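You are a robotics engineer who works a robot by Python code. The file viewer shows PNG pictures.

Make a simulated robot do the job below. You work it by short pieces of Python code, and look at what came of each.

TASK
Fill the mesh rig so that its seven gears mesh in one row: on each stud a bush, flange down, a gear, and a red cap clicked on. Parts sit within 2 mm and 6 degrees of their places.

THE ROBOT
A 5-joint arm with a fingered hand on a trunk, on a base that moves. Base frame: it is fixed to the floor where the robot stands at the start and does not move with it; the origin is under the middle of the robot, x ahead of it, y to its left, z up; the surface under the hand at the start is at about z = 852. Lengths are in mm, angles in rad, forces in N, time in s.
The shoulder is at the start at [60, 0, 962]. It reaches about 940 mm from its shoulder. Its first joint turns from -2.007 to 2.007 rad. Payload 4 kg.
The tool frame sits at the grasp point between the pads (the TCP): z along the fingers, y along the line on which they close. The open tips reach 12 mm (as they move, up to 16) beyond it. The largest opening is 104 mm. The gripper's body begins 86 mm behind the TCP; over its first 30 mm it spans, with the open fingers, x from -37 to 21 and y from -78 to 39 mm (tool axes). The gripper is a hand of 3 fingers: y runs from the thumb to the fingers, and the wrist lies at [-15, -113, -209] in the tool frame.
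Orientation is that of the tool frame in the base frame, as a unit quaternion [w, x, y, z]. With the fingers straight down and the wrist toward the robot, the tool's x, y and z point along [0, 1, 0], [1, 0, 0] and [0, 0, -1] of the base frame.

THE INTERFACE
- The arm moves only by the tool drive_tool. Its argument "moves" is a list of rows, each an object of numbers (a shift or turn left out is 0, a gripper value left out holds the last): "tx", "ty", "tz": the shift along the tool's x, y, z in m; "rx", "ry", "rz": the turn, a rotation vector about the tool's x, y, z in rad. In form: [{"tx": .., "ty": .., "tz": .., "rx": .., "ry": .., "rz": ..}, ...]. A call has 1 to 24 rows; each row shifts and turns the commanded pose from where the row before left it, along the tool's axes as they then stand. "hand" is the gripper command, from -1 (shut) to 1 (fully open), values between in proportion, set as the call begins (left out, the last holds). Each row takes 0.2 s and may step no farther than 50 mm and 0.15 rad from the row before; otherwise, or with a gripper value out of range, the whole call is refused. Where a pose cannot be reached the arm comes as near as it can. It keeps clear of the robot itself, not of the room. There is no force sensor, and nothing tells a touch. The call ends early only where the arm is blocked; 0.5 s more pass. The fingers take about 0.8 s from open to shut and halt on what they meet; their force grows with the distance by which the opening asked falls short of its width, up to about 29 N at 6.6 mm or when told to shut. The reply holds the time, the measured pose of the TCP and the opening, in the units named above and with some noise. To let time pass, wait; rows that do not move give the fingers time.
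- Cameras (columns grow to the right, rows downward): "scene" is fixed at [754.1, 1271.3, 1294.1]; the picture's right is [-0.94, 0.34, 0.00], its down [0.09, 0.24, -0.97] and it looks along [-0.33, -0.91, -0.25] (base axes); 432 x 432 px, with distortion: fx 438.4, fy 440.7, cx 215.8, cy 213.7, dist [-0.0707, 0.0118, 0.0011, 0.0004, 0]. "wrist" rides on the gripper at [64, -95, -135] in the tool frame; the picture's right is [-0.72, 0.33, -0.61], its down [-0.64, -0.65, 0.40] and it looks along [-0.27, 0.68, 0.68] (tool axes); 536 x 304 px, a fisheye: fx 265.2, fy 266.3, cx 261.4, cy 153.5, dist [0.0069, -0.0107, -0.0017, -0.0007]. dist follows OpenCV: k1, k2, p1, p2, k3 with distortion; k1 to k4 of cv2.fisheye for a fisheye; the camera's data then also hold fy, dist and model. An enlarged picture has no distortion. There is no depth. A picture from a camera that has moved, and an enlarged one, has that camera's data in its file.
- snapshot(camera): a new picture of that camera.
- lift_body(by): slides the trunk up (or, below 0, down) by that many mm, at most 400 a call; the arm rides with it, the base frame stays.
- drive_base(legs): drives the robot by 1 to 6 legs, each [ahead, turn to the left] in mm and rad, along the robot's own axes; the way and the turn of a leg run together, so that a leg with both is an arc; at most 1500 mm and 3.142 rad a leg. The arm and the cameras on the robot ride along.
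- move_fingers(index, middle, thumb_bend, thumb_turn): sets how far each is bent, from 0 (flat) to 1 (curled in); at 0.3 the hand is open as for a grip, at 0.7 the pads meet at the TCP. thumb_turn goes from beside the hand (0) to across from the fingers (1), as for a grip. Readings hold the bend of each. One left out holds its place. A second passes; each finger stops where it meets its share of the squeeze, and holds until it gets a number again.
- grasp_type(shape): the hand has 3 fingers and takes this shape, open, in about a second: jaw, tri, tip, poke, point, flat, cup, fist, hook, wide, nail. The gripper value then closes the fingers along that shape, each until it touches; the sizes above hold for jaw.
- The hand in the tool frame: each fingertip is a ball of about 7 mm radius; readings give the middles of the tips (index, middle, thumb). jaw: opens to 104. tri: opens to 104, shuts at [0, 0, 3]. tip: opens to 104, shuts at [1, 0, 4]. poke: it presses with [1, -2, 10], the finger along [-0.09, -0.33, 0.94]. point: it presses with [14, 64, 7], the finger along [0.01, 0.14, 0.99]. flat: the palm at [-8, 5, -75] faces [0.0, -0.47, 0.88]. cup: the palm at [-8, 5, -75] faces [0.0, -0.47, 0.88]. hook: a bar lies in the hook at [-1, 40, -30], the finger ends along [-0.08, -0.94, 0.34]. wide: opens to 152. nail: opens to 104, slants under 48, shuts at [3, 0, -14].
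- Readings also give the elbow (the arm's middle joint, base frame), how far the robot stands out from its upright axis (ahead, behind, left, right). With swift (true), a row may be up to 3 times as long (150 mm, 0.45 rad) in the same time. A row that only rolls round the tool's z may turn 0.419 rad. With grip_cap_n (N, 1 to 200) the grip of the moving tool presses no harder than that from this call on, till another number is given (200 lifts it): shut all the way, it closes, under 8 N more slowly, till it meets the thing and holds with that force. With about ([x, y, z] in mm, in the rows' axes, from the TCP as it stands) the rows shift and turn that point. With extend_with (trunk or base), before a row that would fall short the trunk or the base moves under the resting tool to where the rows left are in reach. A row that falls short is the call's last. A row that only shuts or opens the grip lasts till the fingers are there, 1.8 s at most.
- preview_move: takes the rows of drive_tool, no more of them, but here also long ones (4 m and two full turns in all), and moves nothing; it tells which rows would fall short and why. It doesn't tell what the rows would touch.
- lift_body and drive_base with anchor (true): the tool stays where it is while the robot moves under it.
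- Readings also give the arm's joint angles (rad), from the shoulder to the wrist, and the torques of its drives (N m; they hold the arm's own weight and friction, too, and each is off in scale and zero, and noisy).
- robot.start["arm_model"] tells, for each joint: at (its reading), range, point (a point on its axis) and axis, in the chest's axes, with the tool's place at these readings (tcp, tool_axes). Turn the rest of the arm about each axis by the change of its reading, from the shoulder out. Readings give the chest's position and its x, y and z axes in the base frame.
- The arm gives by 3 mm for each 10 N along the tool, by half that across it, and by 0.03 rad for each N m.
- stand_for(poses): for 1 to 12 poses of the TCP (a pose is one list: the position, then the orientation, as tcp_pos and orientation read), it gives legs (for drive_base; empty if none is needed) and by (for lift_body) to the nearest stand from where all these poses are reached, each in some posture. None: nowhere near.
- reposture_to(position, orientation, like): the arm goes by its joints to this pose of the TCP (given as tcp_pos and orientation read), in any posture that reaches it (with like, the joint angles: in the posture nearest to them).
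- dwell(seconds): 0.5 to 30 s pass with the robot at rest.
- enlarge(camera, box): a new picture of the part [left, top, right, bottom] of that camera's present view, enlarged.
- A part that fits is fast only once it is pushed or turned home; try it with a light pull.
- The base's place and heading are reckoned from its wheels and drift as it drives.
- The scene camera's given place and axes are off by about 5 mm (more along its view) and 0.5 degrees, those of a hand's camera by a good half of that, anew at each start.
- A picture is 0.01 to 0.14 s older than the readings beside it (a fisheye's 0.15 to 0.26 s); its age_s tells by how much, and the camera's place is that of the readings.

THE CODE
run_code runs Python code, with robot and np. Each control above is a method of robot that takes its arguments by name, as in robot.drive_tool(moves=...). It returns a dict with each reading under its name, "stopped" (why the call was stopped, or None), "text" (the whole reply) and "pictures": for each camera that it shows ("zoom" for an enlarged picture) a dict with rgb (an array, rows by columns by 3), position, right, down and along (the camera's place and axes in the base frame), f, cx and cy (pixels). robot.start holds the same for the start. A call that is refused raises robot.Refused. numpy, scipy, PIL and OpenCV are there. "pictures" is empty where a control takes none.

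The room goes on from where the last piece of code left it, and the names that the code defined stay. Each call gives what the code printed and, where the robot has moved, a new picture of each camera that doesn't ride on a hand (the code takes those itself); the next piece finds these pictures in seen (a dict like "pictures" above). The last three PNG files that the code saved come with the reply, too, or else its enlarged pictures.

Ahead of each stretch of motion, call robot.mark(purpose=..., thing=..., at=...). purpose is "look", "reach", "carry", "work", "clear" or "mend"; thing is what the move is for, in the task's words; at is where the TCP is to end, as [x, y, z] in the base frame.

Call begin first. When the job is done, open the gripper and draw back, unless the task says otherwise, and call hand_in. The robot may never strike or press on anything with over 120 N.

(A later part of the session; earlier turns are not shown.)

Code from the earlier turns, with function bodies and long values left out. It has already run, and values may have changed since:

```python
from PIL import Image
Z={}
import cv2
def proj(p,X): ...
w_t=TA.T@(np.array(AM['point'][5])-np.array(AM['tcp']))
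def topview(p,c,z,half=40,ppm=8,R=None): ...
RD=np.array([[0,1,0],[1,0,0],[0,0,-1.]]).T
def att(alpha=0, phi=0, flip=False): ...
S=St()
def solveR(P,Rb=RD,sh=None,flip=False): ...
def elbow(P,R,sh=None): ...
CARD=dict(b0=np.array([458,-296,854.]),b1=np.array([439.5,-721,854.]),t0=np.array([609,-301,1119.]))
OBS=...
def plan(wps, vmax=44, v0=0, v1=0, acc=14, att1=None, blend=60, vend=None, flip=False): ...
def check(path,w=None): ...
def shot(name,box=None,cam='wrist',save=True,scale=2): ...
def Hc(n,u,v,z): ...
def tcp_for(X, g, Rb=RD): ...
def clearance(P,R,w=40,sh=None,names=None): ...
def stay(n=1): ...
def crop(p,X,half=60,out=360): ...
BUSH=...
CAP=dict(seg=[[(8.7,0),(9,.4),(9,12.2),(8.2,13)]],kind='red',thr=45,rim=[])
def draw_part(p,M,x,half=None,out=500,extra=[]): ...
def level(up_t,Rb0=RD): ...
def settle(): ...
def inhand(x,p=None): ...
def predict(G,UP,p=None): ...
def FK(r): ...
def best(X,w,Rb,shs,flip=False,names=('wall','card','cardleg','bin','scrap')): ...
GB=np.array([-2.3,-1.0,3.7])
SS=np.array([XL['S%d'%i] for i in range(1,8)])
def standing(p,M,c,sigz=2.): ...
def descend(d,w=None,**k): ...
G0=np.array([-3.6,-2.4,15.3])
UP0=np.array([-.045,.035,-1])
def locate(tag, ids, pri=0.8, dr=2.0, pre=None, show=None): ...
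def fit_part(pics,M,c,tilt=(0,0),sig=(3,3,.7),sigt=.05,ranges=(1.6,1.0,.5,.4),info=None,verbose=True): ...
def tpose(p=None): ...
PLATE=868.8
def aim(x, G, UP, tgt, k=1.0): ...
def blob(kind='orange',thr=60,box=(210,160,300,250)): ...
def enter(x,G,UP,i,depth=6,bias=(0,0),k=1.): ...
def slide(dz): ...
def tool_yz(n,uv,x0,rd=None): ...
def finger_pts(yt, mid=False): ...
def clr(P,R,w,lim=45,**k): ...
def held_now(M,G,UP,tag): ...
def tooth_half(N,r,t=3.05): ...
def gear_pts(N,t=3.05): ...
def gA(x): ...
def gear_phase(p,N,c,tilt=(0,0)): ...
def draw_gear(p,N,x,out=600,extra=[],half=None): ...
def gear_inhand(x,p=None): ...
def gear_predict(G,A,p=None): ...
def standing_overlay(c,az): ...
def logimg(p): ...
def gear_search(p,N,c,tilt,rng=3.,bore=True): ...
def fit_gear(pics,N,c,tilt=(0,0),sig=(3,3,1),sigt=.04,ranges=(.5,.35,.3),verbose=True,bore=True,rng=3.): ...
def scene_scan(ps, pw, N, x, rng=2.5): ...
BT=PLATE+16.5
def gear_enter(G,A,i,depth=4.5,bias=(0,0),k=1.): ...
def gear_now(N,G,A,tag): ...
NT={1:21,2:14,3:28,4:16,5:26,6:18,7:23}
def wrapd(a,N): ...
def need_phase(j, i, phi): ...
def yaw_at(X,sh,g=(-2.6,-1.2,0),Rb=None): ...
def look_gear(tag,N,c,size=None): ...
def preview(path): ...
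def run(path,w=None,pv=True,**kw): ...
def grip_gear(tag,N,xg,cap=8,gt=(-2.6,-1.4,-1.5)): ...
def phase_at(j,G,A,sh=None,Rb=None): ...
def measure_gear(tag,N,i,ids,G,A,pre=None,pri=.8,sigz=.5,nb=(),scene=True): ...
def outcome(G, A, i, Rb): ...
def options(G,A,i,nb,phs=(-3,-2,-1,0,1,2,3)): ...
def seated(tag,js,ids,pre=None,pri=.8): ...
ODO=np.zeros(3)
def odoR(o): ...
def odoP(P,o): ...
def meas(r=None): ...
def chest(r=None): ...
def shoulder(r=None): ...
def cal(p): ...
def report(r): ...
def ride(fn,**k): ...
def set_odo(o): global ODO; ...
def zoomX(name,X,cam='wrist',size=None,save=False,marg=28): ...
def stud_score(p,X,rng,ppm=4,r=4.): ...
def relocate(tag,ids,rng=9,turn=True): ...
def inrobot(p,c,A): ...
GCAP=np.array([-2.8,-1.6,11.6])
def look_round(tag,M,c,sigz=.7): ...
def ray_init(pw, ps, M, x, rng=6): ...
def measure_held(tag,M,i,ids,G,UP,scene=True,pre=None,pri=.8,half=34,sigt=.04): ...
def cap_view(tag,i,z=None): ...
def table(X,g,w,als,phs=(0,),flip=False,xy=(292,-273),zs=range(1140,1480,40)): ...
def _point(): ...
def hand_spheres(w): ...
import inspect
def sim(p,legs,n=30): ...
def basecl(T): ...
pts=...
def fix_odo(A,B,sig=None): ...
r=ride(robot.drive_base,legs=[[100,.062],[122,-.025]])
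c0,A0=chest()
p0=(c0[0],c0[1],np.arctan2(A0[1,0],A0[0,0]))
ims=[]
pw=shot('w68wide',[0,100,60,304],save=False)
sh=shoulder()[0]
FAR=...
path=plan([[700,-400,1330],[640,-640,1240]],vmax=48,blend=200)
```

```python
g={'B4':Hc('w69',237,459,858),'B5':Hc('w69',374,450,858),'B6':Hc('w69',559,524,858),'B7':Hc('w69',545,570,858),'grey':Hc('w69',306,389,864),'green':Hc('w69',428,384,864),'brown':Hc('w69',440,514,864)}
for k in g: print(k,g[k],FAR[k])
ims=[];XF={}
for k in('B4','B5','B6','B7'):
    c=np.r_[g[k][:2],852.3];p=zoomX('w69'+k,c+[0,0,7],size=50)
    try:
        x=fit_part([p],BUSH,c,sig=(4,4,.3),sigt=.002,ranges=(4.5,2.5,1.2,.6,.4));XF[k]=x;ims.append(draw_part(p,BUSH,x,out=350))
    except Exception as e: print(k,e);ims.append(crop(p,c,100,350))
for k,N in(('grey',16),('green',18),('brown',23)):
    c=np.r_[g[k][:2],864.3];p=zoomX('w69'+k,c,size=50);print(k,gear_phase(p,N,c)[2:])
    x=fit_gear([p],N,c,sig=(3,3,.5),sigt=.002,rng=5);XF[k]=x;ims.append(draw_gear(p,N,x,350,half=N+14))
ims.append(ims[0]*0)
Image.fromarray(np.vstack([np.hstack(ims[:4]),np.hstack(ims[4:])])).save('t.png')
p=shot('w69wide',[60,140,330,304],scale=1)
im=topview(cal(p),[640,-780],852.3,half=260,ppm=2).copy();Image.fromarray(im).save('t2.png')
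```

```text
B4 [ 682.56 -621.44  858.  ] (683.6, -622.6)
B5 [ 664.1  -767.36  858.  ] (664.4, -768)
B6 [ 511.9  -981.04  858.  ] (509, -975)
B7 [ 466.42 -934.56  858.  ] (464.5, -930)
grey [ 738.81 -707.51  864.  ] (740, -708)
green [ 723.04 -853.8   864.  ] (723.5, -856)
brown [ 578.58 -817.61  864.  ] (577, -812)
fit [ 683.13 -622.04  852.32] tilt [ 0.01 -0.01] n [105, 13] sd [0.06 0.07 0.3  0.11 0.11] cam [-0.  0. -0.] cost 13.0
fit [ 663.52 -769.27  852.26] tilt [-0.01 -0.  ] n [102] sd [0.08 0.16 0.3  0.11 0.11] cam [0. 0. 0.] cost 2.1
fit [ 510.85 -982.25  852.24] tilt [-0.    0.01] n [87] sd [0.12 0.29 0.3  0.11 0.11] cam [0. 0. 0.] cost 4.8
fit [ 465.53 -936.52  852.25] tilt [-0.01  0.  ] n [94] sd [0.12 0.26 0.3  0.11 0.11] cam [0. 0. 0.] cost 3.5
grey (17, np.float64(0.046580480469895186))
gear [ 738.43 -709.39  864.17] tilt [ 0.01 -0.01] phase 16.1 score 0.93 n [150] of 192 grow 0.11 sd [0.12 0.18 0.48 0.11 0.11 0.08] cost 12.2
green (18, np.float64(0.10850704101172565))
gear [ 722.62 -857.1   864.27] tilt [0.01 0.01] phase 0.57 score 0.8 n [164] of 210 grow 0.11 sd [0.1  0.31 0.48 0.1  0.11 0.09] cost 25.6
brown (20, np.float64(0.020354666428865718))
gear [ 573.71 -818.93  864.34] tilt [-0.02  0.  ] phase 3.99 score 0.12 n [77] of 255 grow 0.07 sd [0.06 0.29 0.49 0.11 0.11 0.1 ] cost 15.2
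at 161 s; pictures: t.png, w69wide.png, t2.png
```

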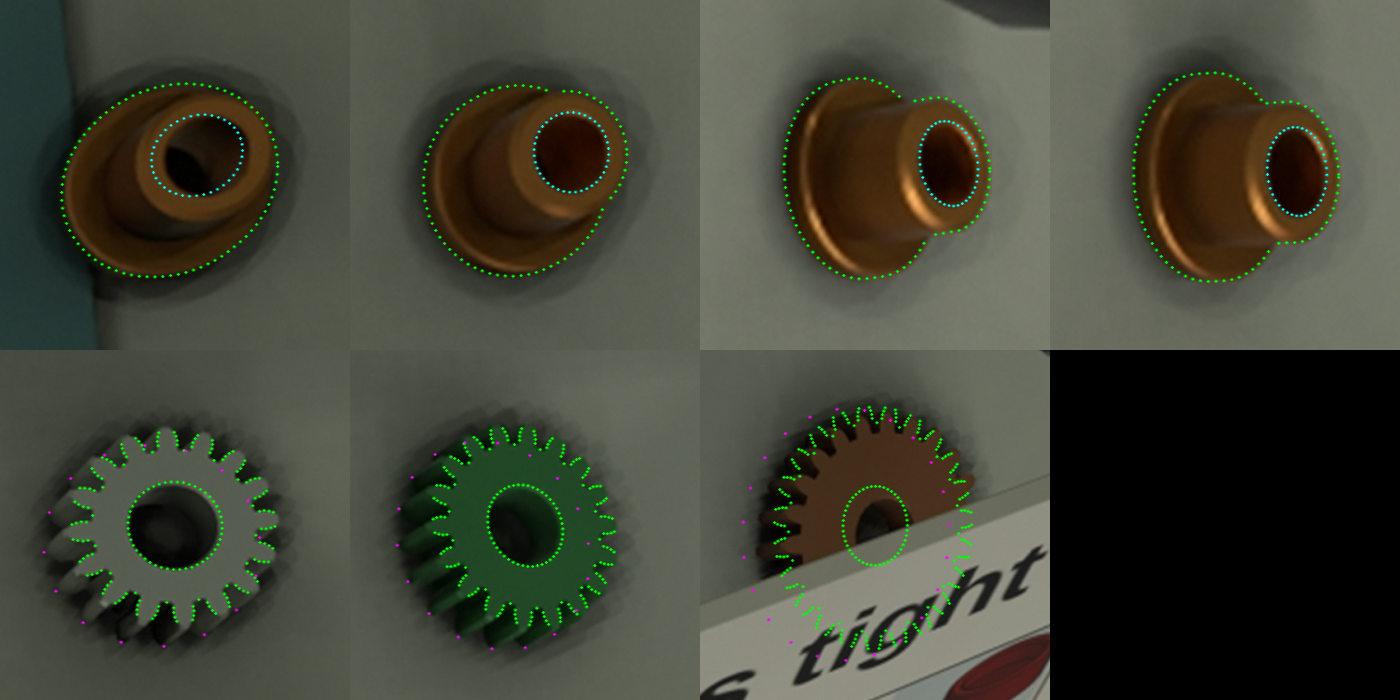

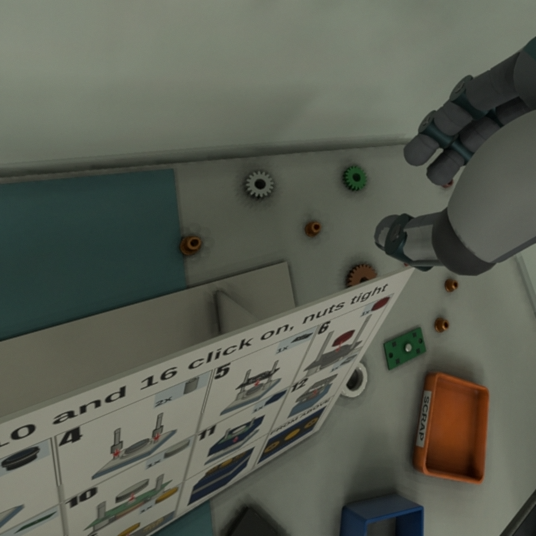

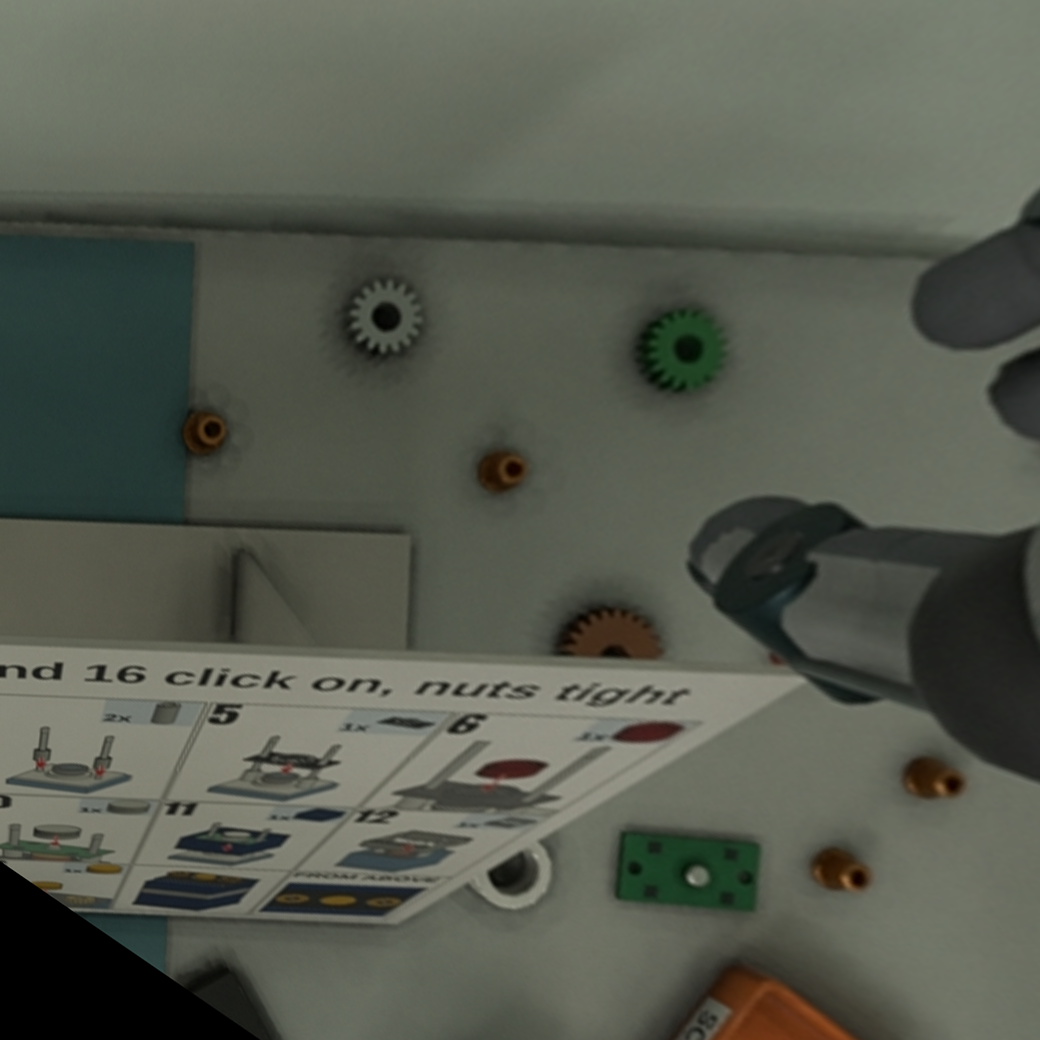

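```python
FAR.update(B4=(683.1,-622.),B5=(663.5,-769.3),B6=(510.9,-982.3),B7=(465.5,-936.5),grey=(738.4,-709.4),green=(722.6,-857.1),brown=(571,-822))
print(CARD)
c=np.array([591,-724,1117.]);pw=zoomX('w69card',c,size=60);shot('s69',cam='scene',save=False);ps=zoomX('s69card',c,'scene')
ims=[]
for p in(pw,ps):
    q=cal(p);im=p['rgb'].copy();u,v=proj(q,c)[0];cv2.drawMarker(im,(int(u),int(v)),(255,255,0),cv2.MARKER_CROSS,10,1);print(im.shape,u,v);ims.append(cv2.resize(im,(600,600)))
Image.fromarray(np.hstack(ims)).save('t2.png')
def dcyl(X,c,r,z0,z1):
    a=np.hypot(X[:,0]-c[0],X[:,1]-c[1])-r;b=np.maximum(X[:,2]-z1,z0-X[:,2]);return np.where((a<0)&(b<0),np.maximum(a,b),np.hypot(np.maximum(a,0),np.maximum(b,0)))
SM={k:(FAR[k],r,852+h) for k,r,h in[('B4',10.5,16.5),('B5',10.5,16.5),('B6',10.5,16.5),('B7',10.5,16.5),('grey',18,12),('green',20,12),('brown',25,12),('cap7',9,13)]}
SM.update(pcb1=((464,-848),27,858),pcb2=((464,-880),27,858),led=((463,-862),6,868),wring=((463,-776),21,866),pink=((684,-1053),18,866))
OBS['small']=lambda X:np.min([dcyl(X,c,r,840,z) for c,r,z in SM.values()],0)
RIG={i:set() for i in range(1,8)};RIG[1]={'b','g'};RIG[2]={'b','g','c'};RIG[3]={'b','g'};SKIP=[0]
def rigd(X):
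    d=[X[:,2]-PLATE+1e3*((np.abs(X[:,0]-410)>60)|(X[:,1]<0)|(X[:,1]>345))]
    for i,s in RIG.items():
        c=SS[i-1]
        if i!=SKIP[0]: d.append(dcyl(X,c,4,860,894.5))
        if 'b' in s: d+=[dcyl(X,c,7,860,BT),dcyl(X,c,10.5,860,PLATE+3)]
        if 'g' in s: d.append(dcyl(X,c,NT[i]+2,860,884.2))
        if 'c' in s: d.append(dcyl(X,c,9,860,899.3))
    return np.min(d,0)
OBS['rig']=rigd
b7=SM.pop('B7');P=tcp_for([*FAR['B7'],852.3],[-3.3,-1.5,16]);print(P,clr(P,solveR(P),30))
path=plan([[590,-850,1170],P+[0,0,130],P+[0,0,30]],vmax=48,blend=[150,80]);print(len(path),check(path,30))
```

```text
{'b0': array([ 457. , -294.5,  856. ]), 'b1': array([ 438., -720.,  856.]), 't0': array([ 609., -301., 1117.])}
(536, 536, 3) 273.5149295372817 253.31638628008477
(432, 432, 3) 220.4892391498114 219.7291947305178
[ 469.07 -937.15  868.3 ] {'scrap': 25, 'small': 3}
15 {'scrap': 26, 'small': 30}
at 161 s; pictures: t2.png
```

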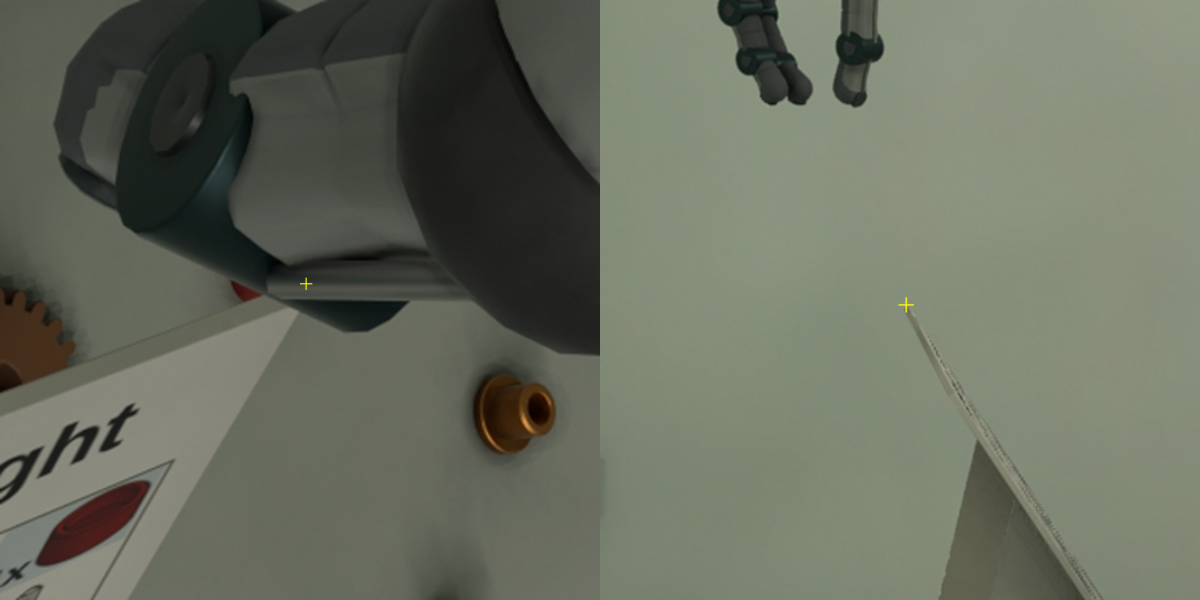

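```python
run(path);settle()
xb=look_round('70',BUSH,[*FAR['B7'],852.3],sigz=1.0);shot('w70')
```

```text
t 164.3 tcp [ 463.49 -938.78  894.1 ] err [-5.58 -1.63 -4.2 ] rot [ 0.09  0.24 -0.3 ] w 31.6 
t 164.8 tcp [ 463.69 -938.89  894.3 ] err [-5.38 -1.73 -4.  ] rot [ 0.09  0.24 -0.3 ] w 31.6 
fit [ 463.68 -936.04  851.63] tilt [-0.03 -0.02] n [195, 60] sd [0.07 0.18 0.3  0.11 0.1 ] cam [ 0. -0.  0.] cost 15.1
rel [ 2.63 -5.03 41.72]
at 165 s; pictures: scene, t.png, w70.png
```

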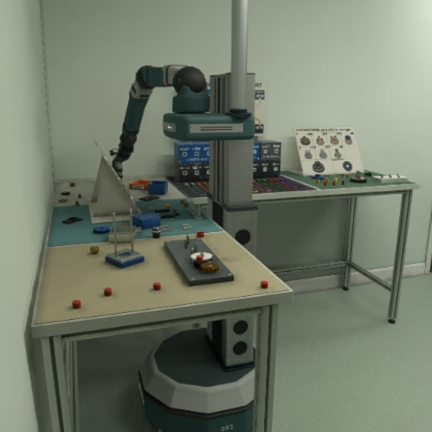

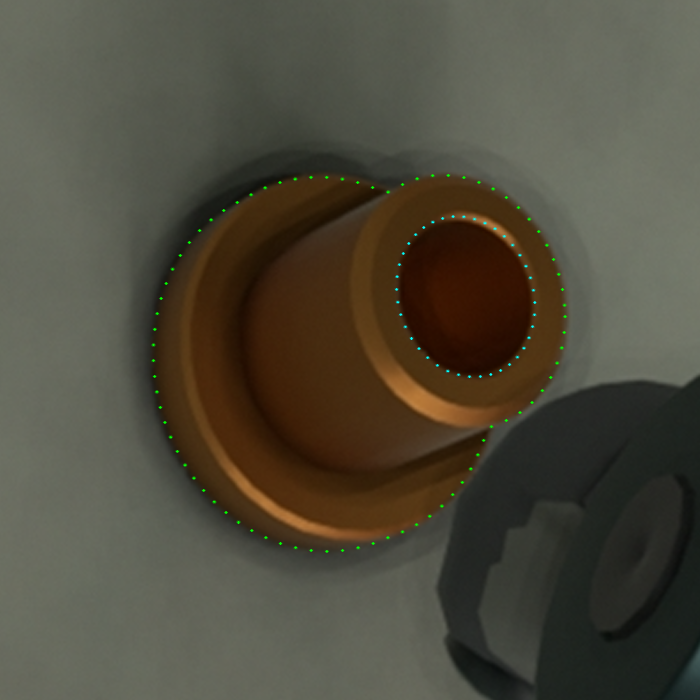

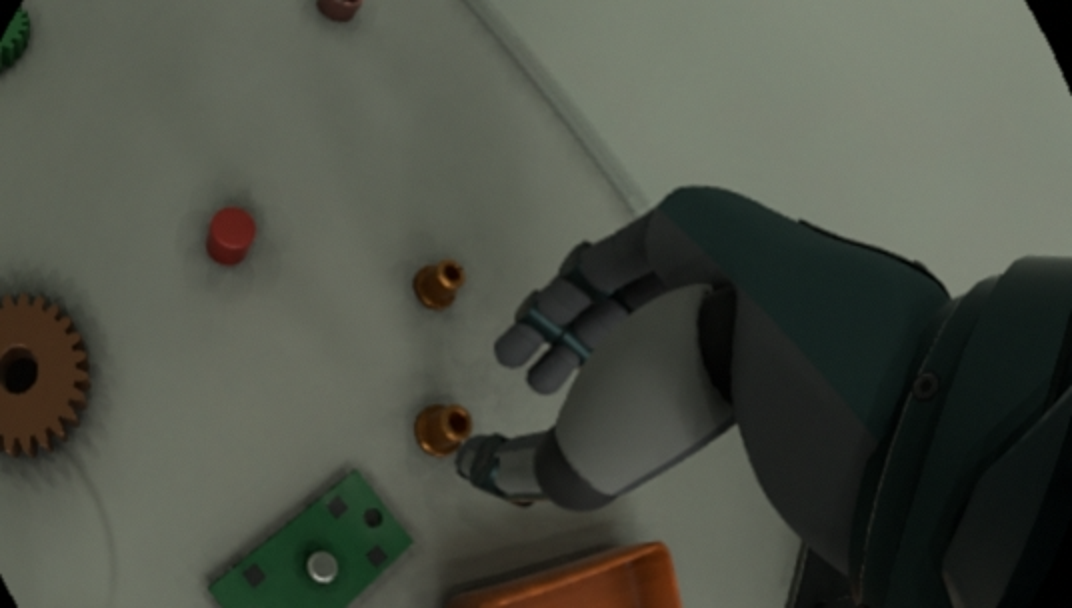

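```python
c=Hc('w70',18,372,864);p=shot('w70br',[0,130,100,230],save=False);print(c,gear_phase(p,23,c)[2:])
xg=fit_gear([p],23,c,sig=(3,3,1),sigt=.002,rng=5);ims=[draw_gear(p,23,xg,500,half=34)]
for k,M,uv in(('cap7',CAP,(231,238)),('B6',BUSH,(440,285))):
    c=Hc('w70',*uv,859);c[2]=852;p=zoomX('w70'+k,c+[0,0,7],size=60);x=fit_part([p],M,c,sig=(4,4,1),sigt=.002,ranges=(3.5,2,1.2,.6,.4));XF[k]=x;ims.append(draw_part(p,M,x,out=500))
XF['brown']=xg
Image.fromarray(np.hstack(ims)).save('t2.png')
print(G0,UP0,GB,GCAP)
def grip_bush(tag,xb,gt=(-3.3,-1.5,16),M=None,cap=10,G=None,UP=None):
    M=BUSH if M is None else M;G=G0 if G is None else G;UP=UP0 if UP is None else UP
    P,R=tpose();d=xb[:3]-(P+R@np.array(gt));print(d);descend(d)
    r=run(stay(1),w=0,grip_cap_n=cap);S.w=12;print(r['bend'],r['fingertips'])
    shot('w'+tag,save=False);p=shot('w'+tag+'b',[196,166,286,256],save=False);c,t=predict(G,UP,p)
    x=fit_part([p],M,c,t,sig=(3,3,1.),ranges=(3,2,1.2,.6,.4));g,u=inhand(x,p);print('in hand',g,u);Image.fromarray(draw_part(p,M,x,out=700)).save('t.png');return g,u
G,UP=grip_bush('71',xb)
```

```text
[ 567.97 -820.78  864.  ] (23, np.float64(0.16937125649595985))
gear [ 568.87 -821.03  863.98] tilt [0.01 0.  ] phase 13.09 score 0.64 n [155] of 255 grow 0.0 sd [0.15 0.03 0.38 0.11 0.11 0.06] cost 11.0
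fit [ 570.63 -912.9   852.63] tilt [-0.   -0.01] n [203] sd [0.13 0.15 0.32 0.11 0.11] cam [-0.  0. -0.] cost 12.9
fit [ 509.   -981.27  852.03] tilt [-0.02  0.01] n [233, 60] sd [0.03 0.25 0.28 0.11 0.1 ] cam [-0.  0. -0.] cost 20.2
[-3.6 -2.4 15.3] [-0.04  0.04 -1.  ] [-2.3 -1.   3.7] [-2.8 -1.6 11.6]
[  4.82   4.85 -25.74]
t 166.1 tcp [ 468.95 -933.05  868.4 ] err [-4.93 -0.75 -4.16] rot [ 0.01 -0.11 -0.45] w 31.6 
t 167.6 tcp [ 468.95 -933.15  868.3 ] err [-4.93 -0.85 -4.26] rot [ 0.01 -0.11 -0.45] w 9.7 
[0.68, 0.69, 0.64, 1.0] [[5.4, 9.1, 4.4], [-11.5, 8.8, 4.3], [0.1, -15.1, 3.2]]
fit [ 465.12 -935.53  852.6 ] tilt [ 0.93 -3.86] n [56, 1] sd [0.2  0.72 0.94 1.57 0.83] cam [-0.  0. -0.] cost 4.2
in hand [-2.59 -0.46 15.12] [-0.07 -0.   -1.  ]
at 168 s; pictures: scene, t2.png, t.png
```

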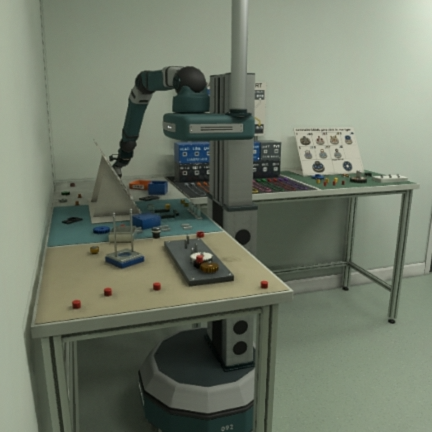

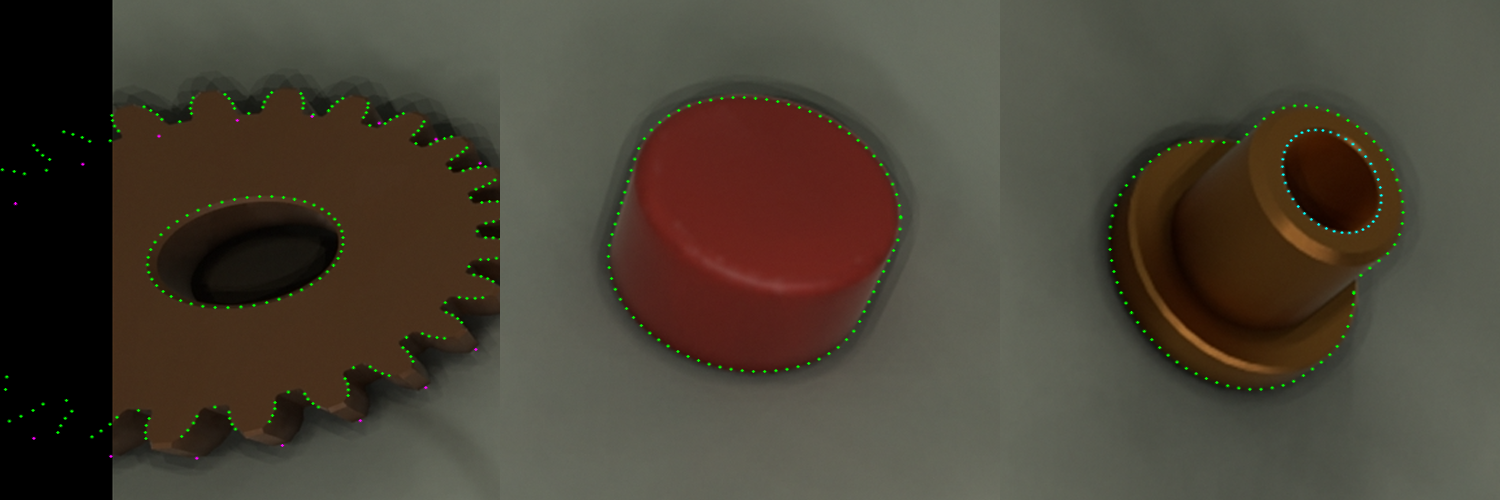

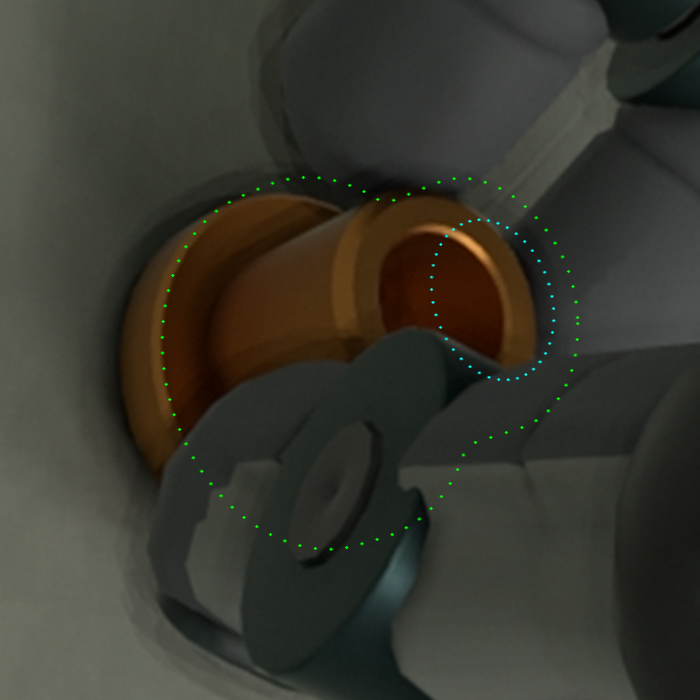

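```python
shot('w71c',save=False);p=shot('w71d',[196,166,286,256],save=False);P,R=tpose(p)
ims=[]
for g0 in([-3.3,-3.5,17],[-2,-3,18.5]):
    x=fit_part([p],BUSH,P+R@np.array(g0),(0,0),sig=(3,3,2.),ranges=(2,1.2,.6,.4,.4));print(inhand(x,p));ims.append(draw_part(p,BUSH,x,out=700))
Image.fromarray(np.hstack(ims)).save('t.png')
```

```text
fit [ 463.83 -932.89  850.09] tilt [ 0.02 -1.18] n [41, 8] sd [0.28 0.88 1.2  1.79 0.95] cam [-0.  0.  0.] cost 6.1
(array([-3.21, -3.33, 17.64]), array([-0.02, -0.01, -1.  ]))
fit [ 463.92 -940.11  842.79] tilt [-5.76 -0.08] n [92, 8] sd [0.12 0.48 0.69 0.77 0.67] cam [0. 0. 0.] cost 17.6
(array([-4.87,  3.71, 24.93]), array([ 0.02, -0.1 , -0.99]))
at 168 s; pictures: t.png
```

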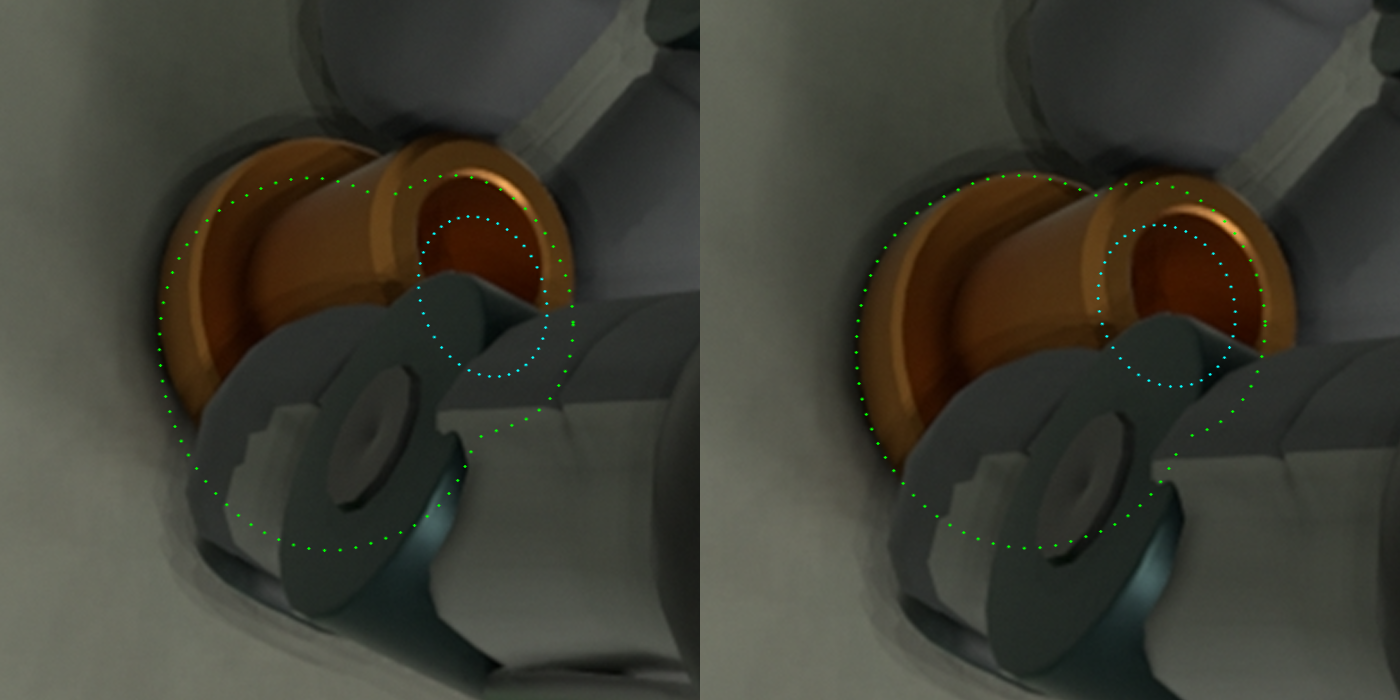

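```python
print(BUSH,CAP)
def bright(p,k=1.5):
    q=dict(p);q['rgb']=np.clip(p['rgb'].astype(float)*k,0,255).astype(np.uint8);return q
pb=bright(p,1.6);ims=[]
for g0 in([-1.3,-2,16.2],[-2,-3,16.5]):
    x=fit_part([pb],BUSH,P+R@np.array(g0),(0,0),sig=(3,3,.8),ranges=(2,1.2,.6,.4,.4));print(inhand(x,p));ims.append(draw_part(pb,BUSH,x,out=700))
Image.fromarray(np.hstack(ims)).save('t.png')
```

```text
{'seg': [[(10.3, 0), (10.5, 0.3), (10.5, 2.6), (10.1, 3)], [(7, 3), (7, 15.6), (6.2, 16.5)]], 'kind': 'orange', 'thr': 55, 'rim': [(4.42, 16.5)]} {'seg': [[(8.7, 0), (9, 0.4), (9, 12.2), (8.2, 13)]], 'kind': 'red', 'thr': 45, 'rim': []}
fit [ 465.79 -933.35  851.74] tilt [ 0.08 -0.69] n [119, 37] sd [0.1  0.35 0.48 0.46 0.39] cam [ 0. -0. -0.] cost 12.0
(array([-1.42, -2.42, 15.98]), array([-0.01, -0.  , -1.  ]))
fit [ 465.76 -933.53  851.49] tilt [ 0.12 -0.8 ] n [118, 37] sd [0.1  0.35 0.49 0.48 0.39] cam [-0.  0. -0.] cost 11.7
(array([-1.49, -2.25, 16.23]), array([-0.01, -0.  , -1.  ]))
at 168 s; pictures: t.png
```

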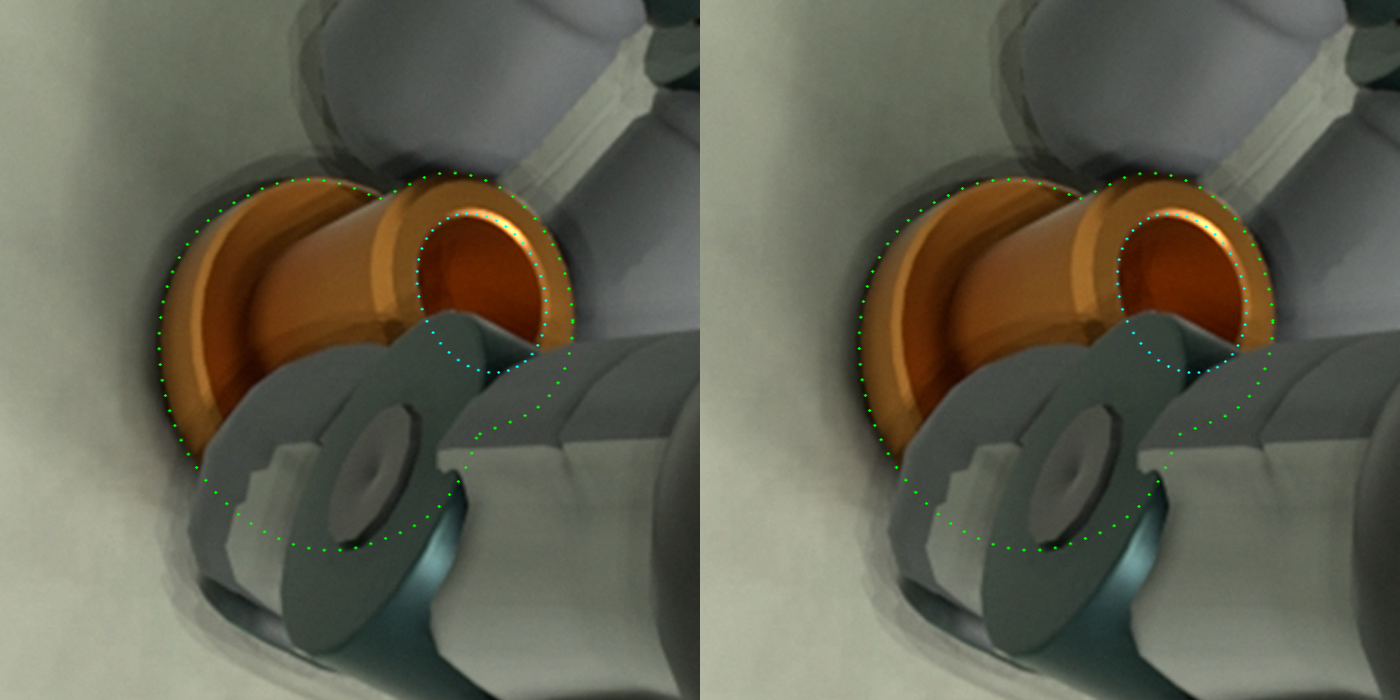

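```python
G,UP=inhand(x,p)
src=inspect.getsource(plan).replace('flip=False):','flip=False,rmax=.135):',1).replace('0.135/np','rmax/np')
import linecache
def define(src,name):
    fn='<def %s>'%name;linecache.cache[fn]=(len(src),None,src.splitlines(True),fn);exec(compile(src,fn,'exec'),globals())
define(src,'plan')
def sweep(wps,att1,blend,w=None,nmax=24,**k):
    # one flowing call of at most 24 rows
    for v in range(48,110,3):
        path=plan(wps,vmax=v,acc=v/3.2,att1=att1,blend=blend,rmax=.135*v/48,**k)
        if len(path)<=nmax: break
    print('rows',len(path),'vmax',v,check(path,w));return path,({'swift':True} if v>48 else {})
Rb=level(UP,RD);P=tcp_for([*SS[3,:2],907],G,Rb);SKIP[0]=4
path,kw=sweep([S.P+[0,0,90],[540,-760,1210],[640,-450,1215],[640,-200,1200],[*P[:2],1040],P],Rb,[70,160,160,160,100])
print(preview(path));print(np.round([p[0] for p in path]))
```

```text
rows 24 vmax 72 {'scrap': 28, 'rig': 26, 'small': 23}
would fall short: row 12, 13, 14, 15, 16, 17, 18, 19, 20, 21, 22, 23, 24 (row 12: joint 3 at its end (1 is at the shoulder); short by 12.0 mm and 0.035 rad; another posture of the arm reaches the last pose; with extend_with the robot looks for a place from which the rows are in reach)
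fingertips at the last pose, as now bent (base frame): [[423.0, 193.0, 915.0], [439.0, 189.0, 916.0], [422.0, 168.0, 916.0]]
False
[[ 474. -932.  889.]
 [ 475. -930.  927.]
 [ 481. -913.  983.]
 [ 495. -877. 1042.]
 [ 510. -837. 1098.]
 [ 528. -790. 1148.]
 [ 548. -733. 1185.]
 [ 569. -669. 1206.]
 [ 591. -603. 1213.]
 [ 610. -535. 1213.]
 [ 626. -466. 1213.]
 [ 636. -396. 1211.]
 [ 640. -326. 1208.]
 [ 634. -256. 1200.]
 [ 618. -189. 1186.]
 [ 593. -127. 1167.]
 [ 562.  -68. 1144.]
 [ 529.  -10. 1120.]
 [ 495.   47. 1096.]
 [ 462.  104. 1071.]
 [ 433.  153. 1031.]
 [ 420.  175.  977.]
 [ 418.  178.  940.]
 [ 418.  178.  923.]]
at 168 s; pictures: scene
```

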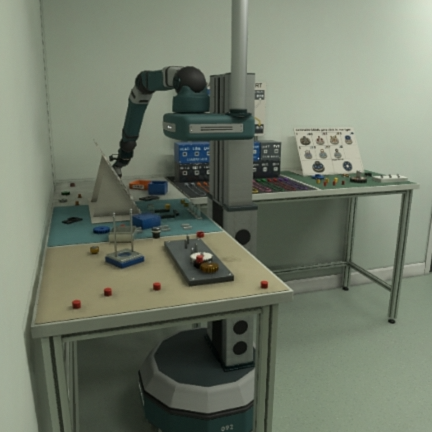

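```python
print([(j['range']) for j in robot.start['arm_model']['joints']] if 'joints' in robot.start['arm_model'] else robot.start['arm_model'])
def wd(path): return round(min(np.linalg.norm(p+r@w_t-shoulder()[0]) for p,r,_ in path))
OUT=[[560,-770,1205],[700,-450,1200],[705,-170,1190]]
path,kw=sweep([S.P+[0,0,90]]+OUT+[[*P[:2],1030],P],Rb,[70,160,160,160,90])
print(preview(path),wd(path),{k:round(min(clearance(p,r,12)[k] for p,r,_ in path)) for k in('wall','card','rods')})
```

```text
{'at': [0.58399, 0.50457, 0.0, 0.6716, 0.0, 1.31982, 0.01292], 'range': [[-1.95477, 1.95477], [-0.31416, 2.70526], [0.0, 0.0], [0.03491, 2.56563], [0.0, 0.0], [-2.00713, 2.00713], [-3.00197, 3.00197]], 'point': [[60.0, 0.0, -99.9], [60.0, 0.0, 0.1], [101.0, -27.1, 89.2], [224.1, -108.5, 279.1], [299.5, -158.3, 357.2], [485.2, -281.0, 450.0], [520.4, -304.3, 394.1]], 'axis': [[0.0, 0.0, -1.0], [0.5514, 0.8343, 0.0], [0.0, 0.0, 0.0], [0.5514, 0.8343, 0.0], [0.0, 0.0, 0.0], [0.5514, 0.8343, 0.0], [0.502, -0.3318, -0.7987]], 'slides': [False, False, False, False, False, False, False], 'tcp': [588.6, -330.7, 240.9], 'tool_axes': [[0.56, 0.8285, 0.0078], [0.8285, -0.56, -0.0001], [0.0043, 0.0065, -1.0]]}
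rows 24 vmax 75 {'scrap': 28, 'rig': 26, 'small': 23}
True 278 {'wall': 54, 'card': 56, 'rods': 88}
at 168 s; pictures: scene
```

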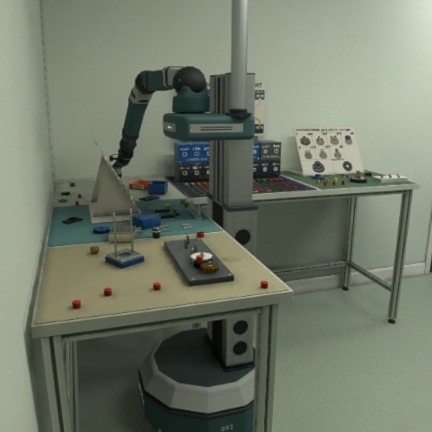

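```python
OUT=[[565,-770,1210],[705,-450,1222],[712,-150,1205]]
path,kw=sweep([S.P+[0,0,90]]+OUT+[[*P[:2],1030],P],Rb,[70,160,160,160,90])
print(wd(path),{k:round(min(clearance(p,r,12)[k] for p,r,_ in path)) for k in('wall','card','rods')})
robot.mark(purpose='carry',thing='bush',at=[*map(float,P[:2]),897.])
run(path,**kw);settle();shot('w72')
```

```text
rows 24 vmax 75 {'scrap': 28, 'rig': 26, 'small': 23}
287 {'wall': 48, 'card': 64, 'rods': 89}
t 172.9 tcp [419.38 179.7  920.9 ] err [ 0.91  1.37 -2.31] rot [ 0.05 -0.06  0.05] w 8.2 
t 173.4 tcp [419.18 179.51 920.7 ] err [ 0.71  1.17 -2.51] rot [ 0.2   0.15 -0.17] w 7.8
at 173 s; pictures: scene, w72.png
```

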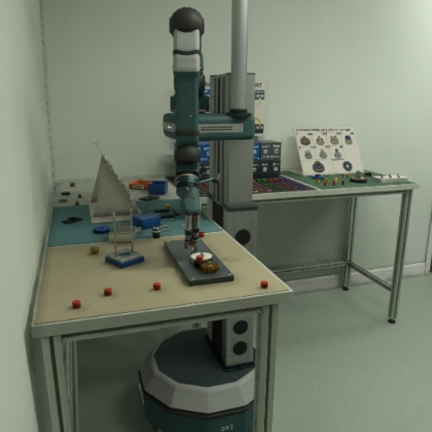

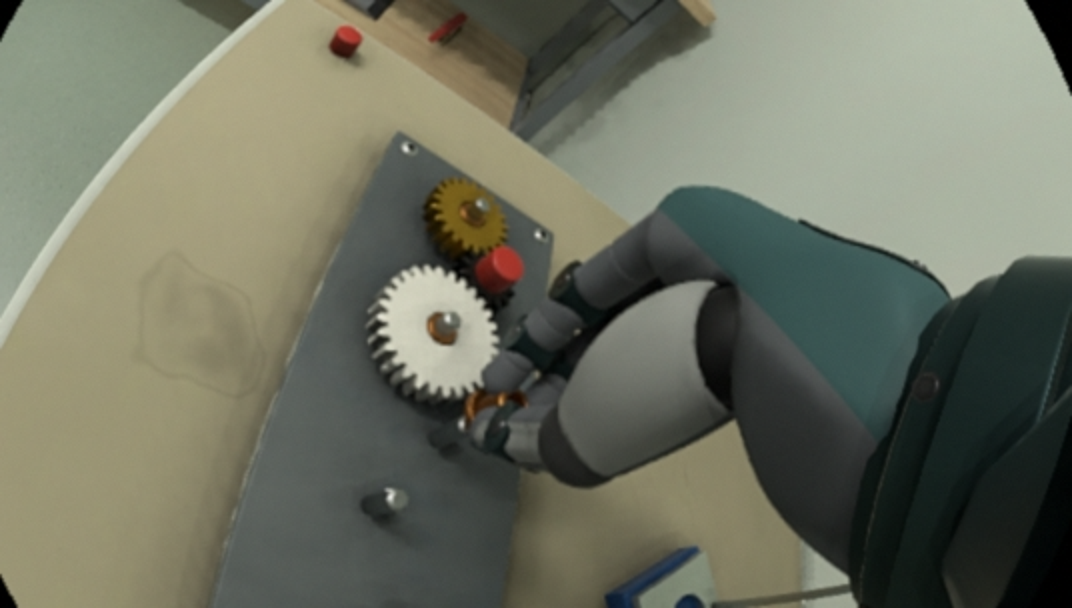

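```python
relocate('72',[1,3,5,6],rng=7)
x,G,UP=measure_held('72m',BUSH,4,[1,5,6],G,UP)
```

```text
coarse [1. 1. 0.] 0.58
 stud 1 [0.75 1.6  0.  ] 4.08 0.05 True
 stud 3 [1.11 0.82 0.  ] 4.04 0.24 False
 stud 5 [0.95 1.3  0.  ] 3.98 0.04 True
 stud 6 [1.12 1.16 0.  ] 4.01 0.02 True
 fix [-0.75 -1.19] -0.099914196167186 z -0.3830515703017724 cost 0.5
odo [-7.91 -7.18] -0.7655644049014473
 stud 1 [0.25 0.41 0.  ] 4.05 0.05 True
 stud 5 [0.18 0.15 0.  ] 4.0 0.02 True
 stud 6 [ 0.29 -0.07  0.  ] 4.01 0.02 True
 camera shift [-0.05  0.   -0.38]
ray shift (np.float64(38.166551301809896), np.float64(0.25))
fit [420.68 177.09 904.8 ] tilt [-0.02  1.36] n [62, 23, 19] sd [0.18 0.21 0.13 0.78 0.74] cam [-0.    0.01 -0.01] cost 8.1
in hand [-3.42 -0.87 16.04] [-0.04  0.   -1.  ] offset [ 1.24  1.45 11.53]
at 173 s; pictures: t2.png, t.png
```

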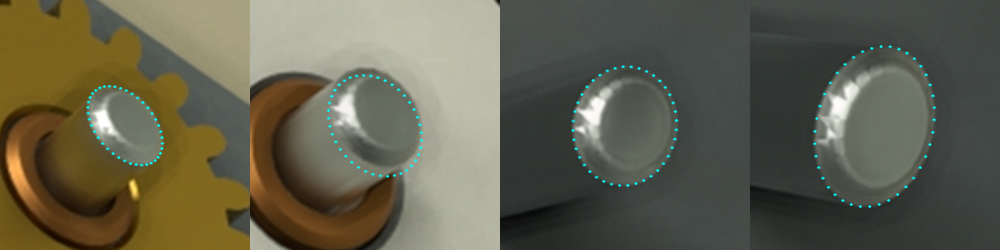

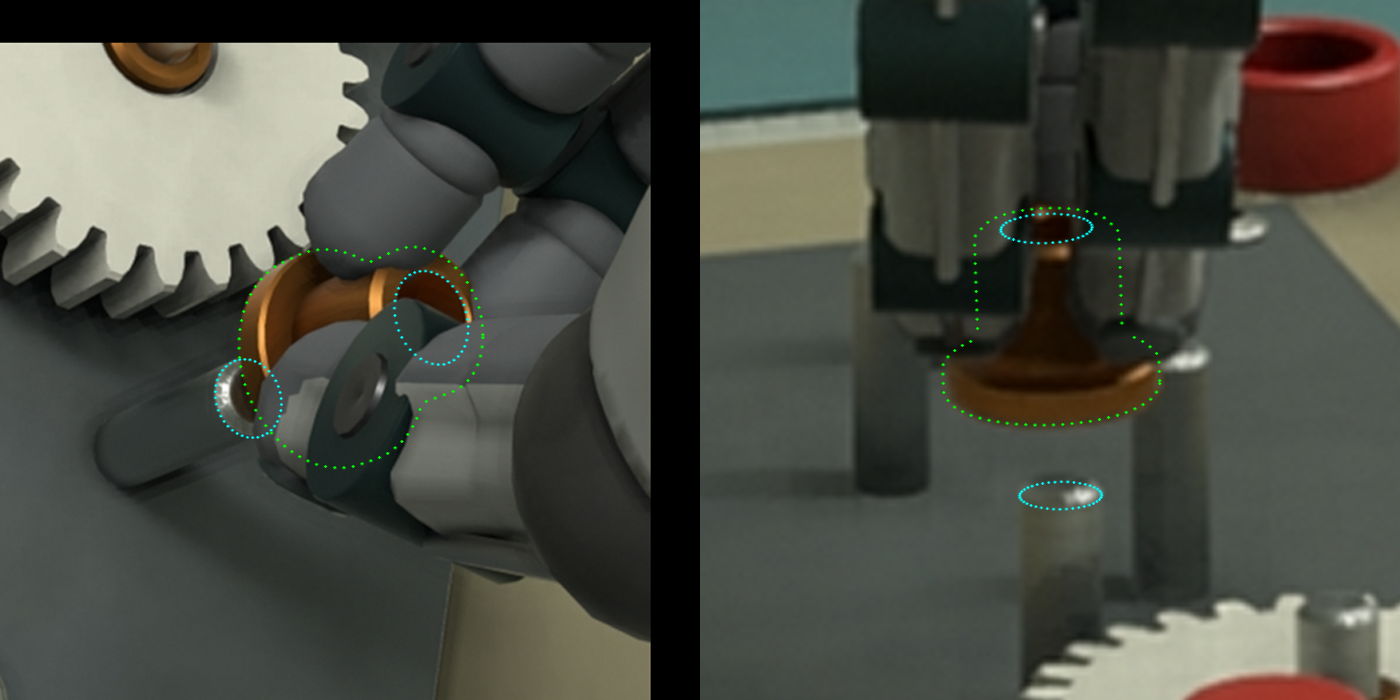

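```python
enter(x,G,UP,4,depth=6);e=held_now(BUSH,G,UP,'73')
P,R=tpose();print(P+R@G, clr(S.P-[0,0,7],S.R,12),clr(S.P-[0,0,7],S.R,28))
s=zoomX('s73',SS[3],'scene');Image.fromarray(np.hstack([cv2.resize(Z['w73b']['rgb'],(700,700)),crop(s,SS[3],60,700)])).save('t.png')
```

```text
t 175.1 tcp [416.89 175.22 902.6 ] err [ 0.86 -0.33 -4.2 ] rot [-0.07  0.16 -0.29] w 7.1 
slip [0.97 0.96 0.09] 1.34 up [-0.09 -0.03 -1.  ]
[421.12 176.03 886.32] {'rig': 4} {'rig': 4}
at 175 s; pictures: scene, t.png
```

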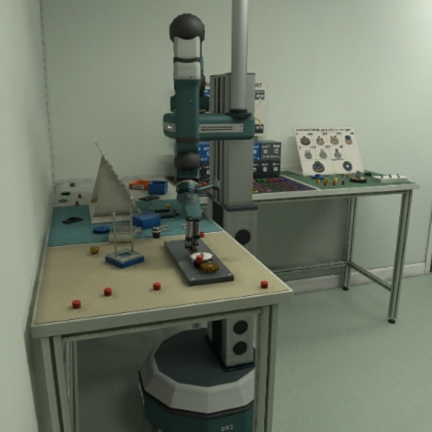

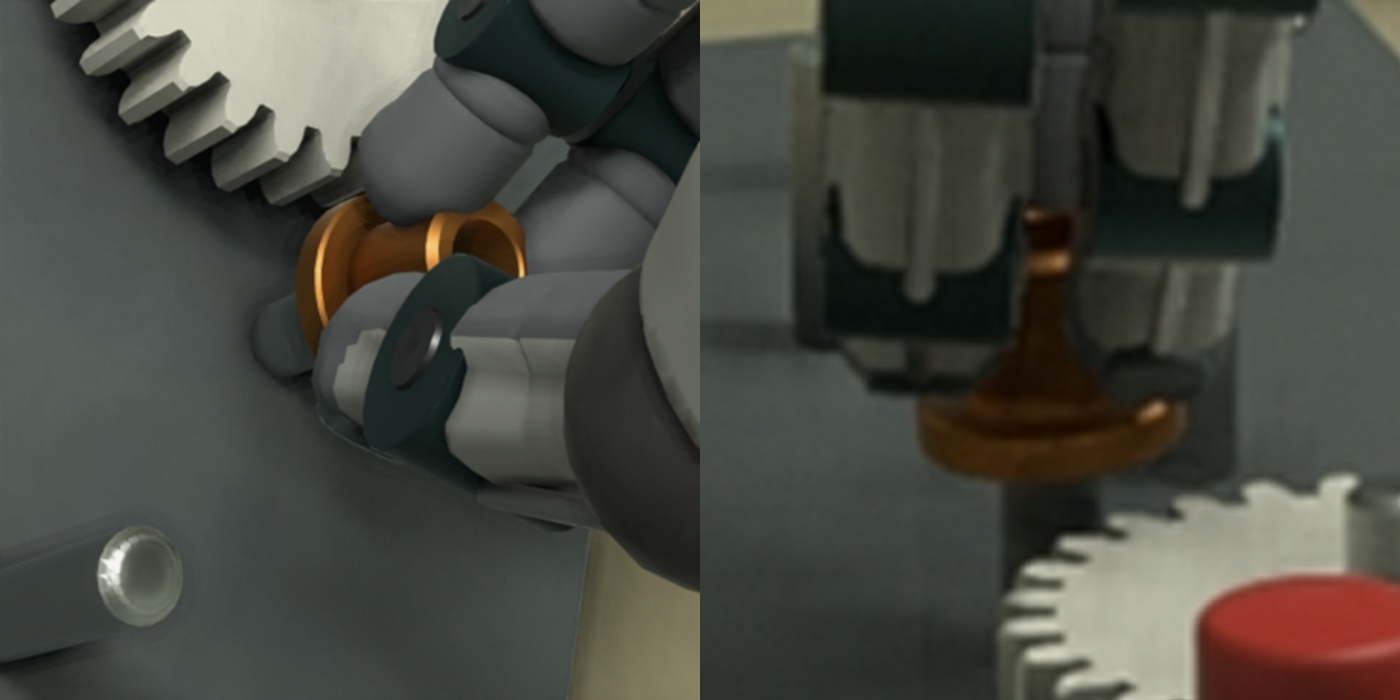

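```python
slide(4)
robot.mark(purpose='clear',thing='bush',at=[*map(float,S.P[:2]),930.])
run(stay(1),w=30);settle()
def bush_check(tag,i,ids):
    locate(tag,ids);c=np.r_[SS[i-1,:2],PLATE];p=zoomX('w'+tag+'b',c+[0,0,8]);x=fit_part([p],BUSH,c,sig=(1,1,2),sigt=.02,ranges=(2,1.2,.6,.4));print('bush off',x[:3]-c)
    s=zoomX('s'+tag,SS[i-1],'scene');Image.fromarray(np.hstack([draw_part(p,BUSH,np.r_[c,0,0],out=600),draw_part(s,BUSH,np.r_[c,0,0],out=600)])).save('t.png')
bush_check('74',4,[1,5])
```

```text
t 176.0 tcp [415.49 175.74 898.2 ] err [-0.53  0.18 -4.6 ] rot [-0.07  0.16 -0.27] w 6.1 
t 177.2 tcp [415.59 175.54 898.4 ] err [-0.44 -0.02 -4.4 ] rot [-0.07  0.16 -0.27] w 32.1 
t 177.7 tcp [415.59 175.64 898.4 ] err [-0.43  0.08 -4.4 ] rot [-0.07  0.16 -0.27] w 32.2 
 stud 1 [ 0.4  -0.04  0.  ] 4.07 0.06 True
 stud 5 [ 0.2  -0.88  0.  ] 3.9 0.08 False
 camera shift [-0.36  0.12 -0.06]
fit [417.8  174.09 870.83] tilt [ 0.38 -0.57] n [146, 23] sd [0.22 0.2  0.41 0.31 0.43] cam [ 0.  0. -0.] cost 12.4
bush off [-1.63 -1.55  2.03]
at 178 s; pictures: scene, t.png
```

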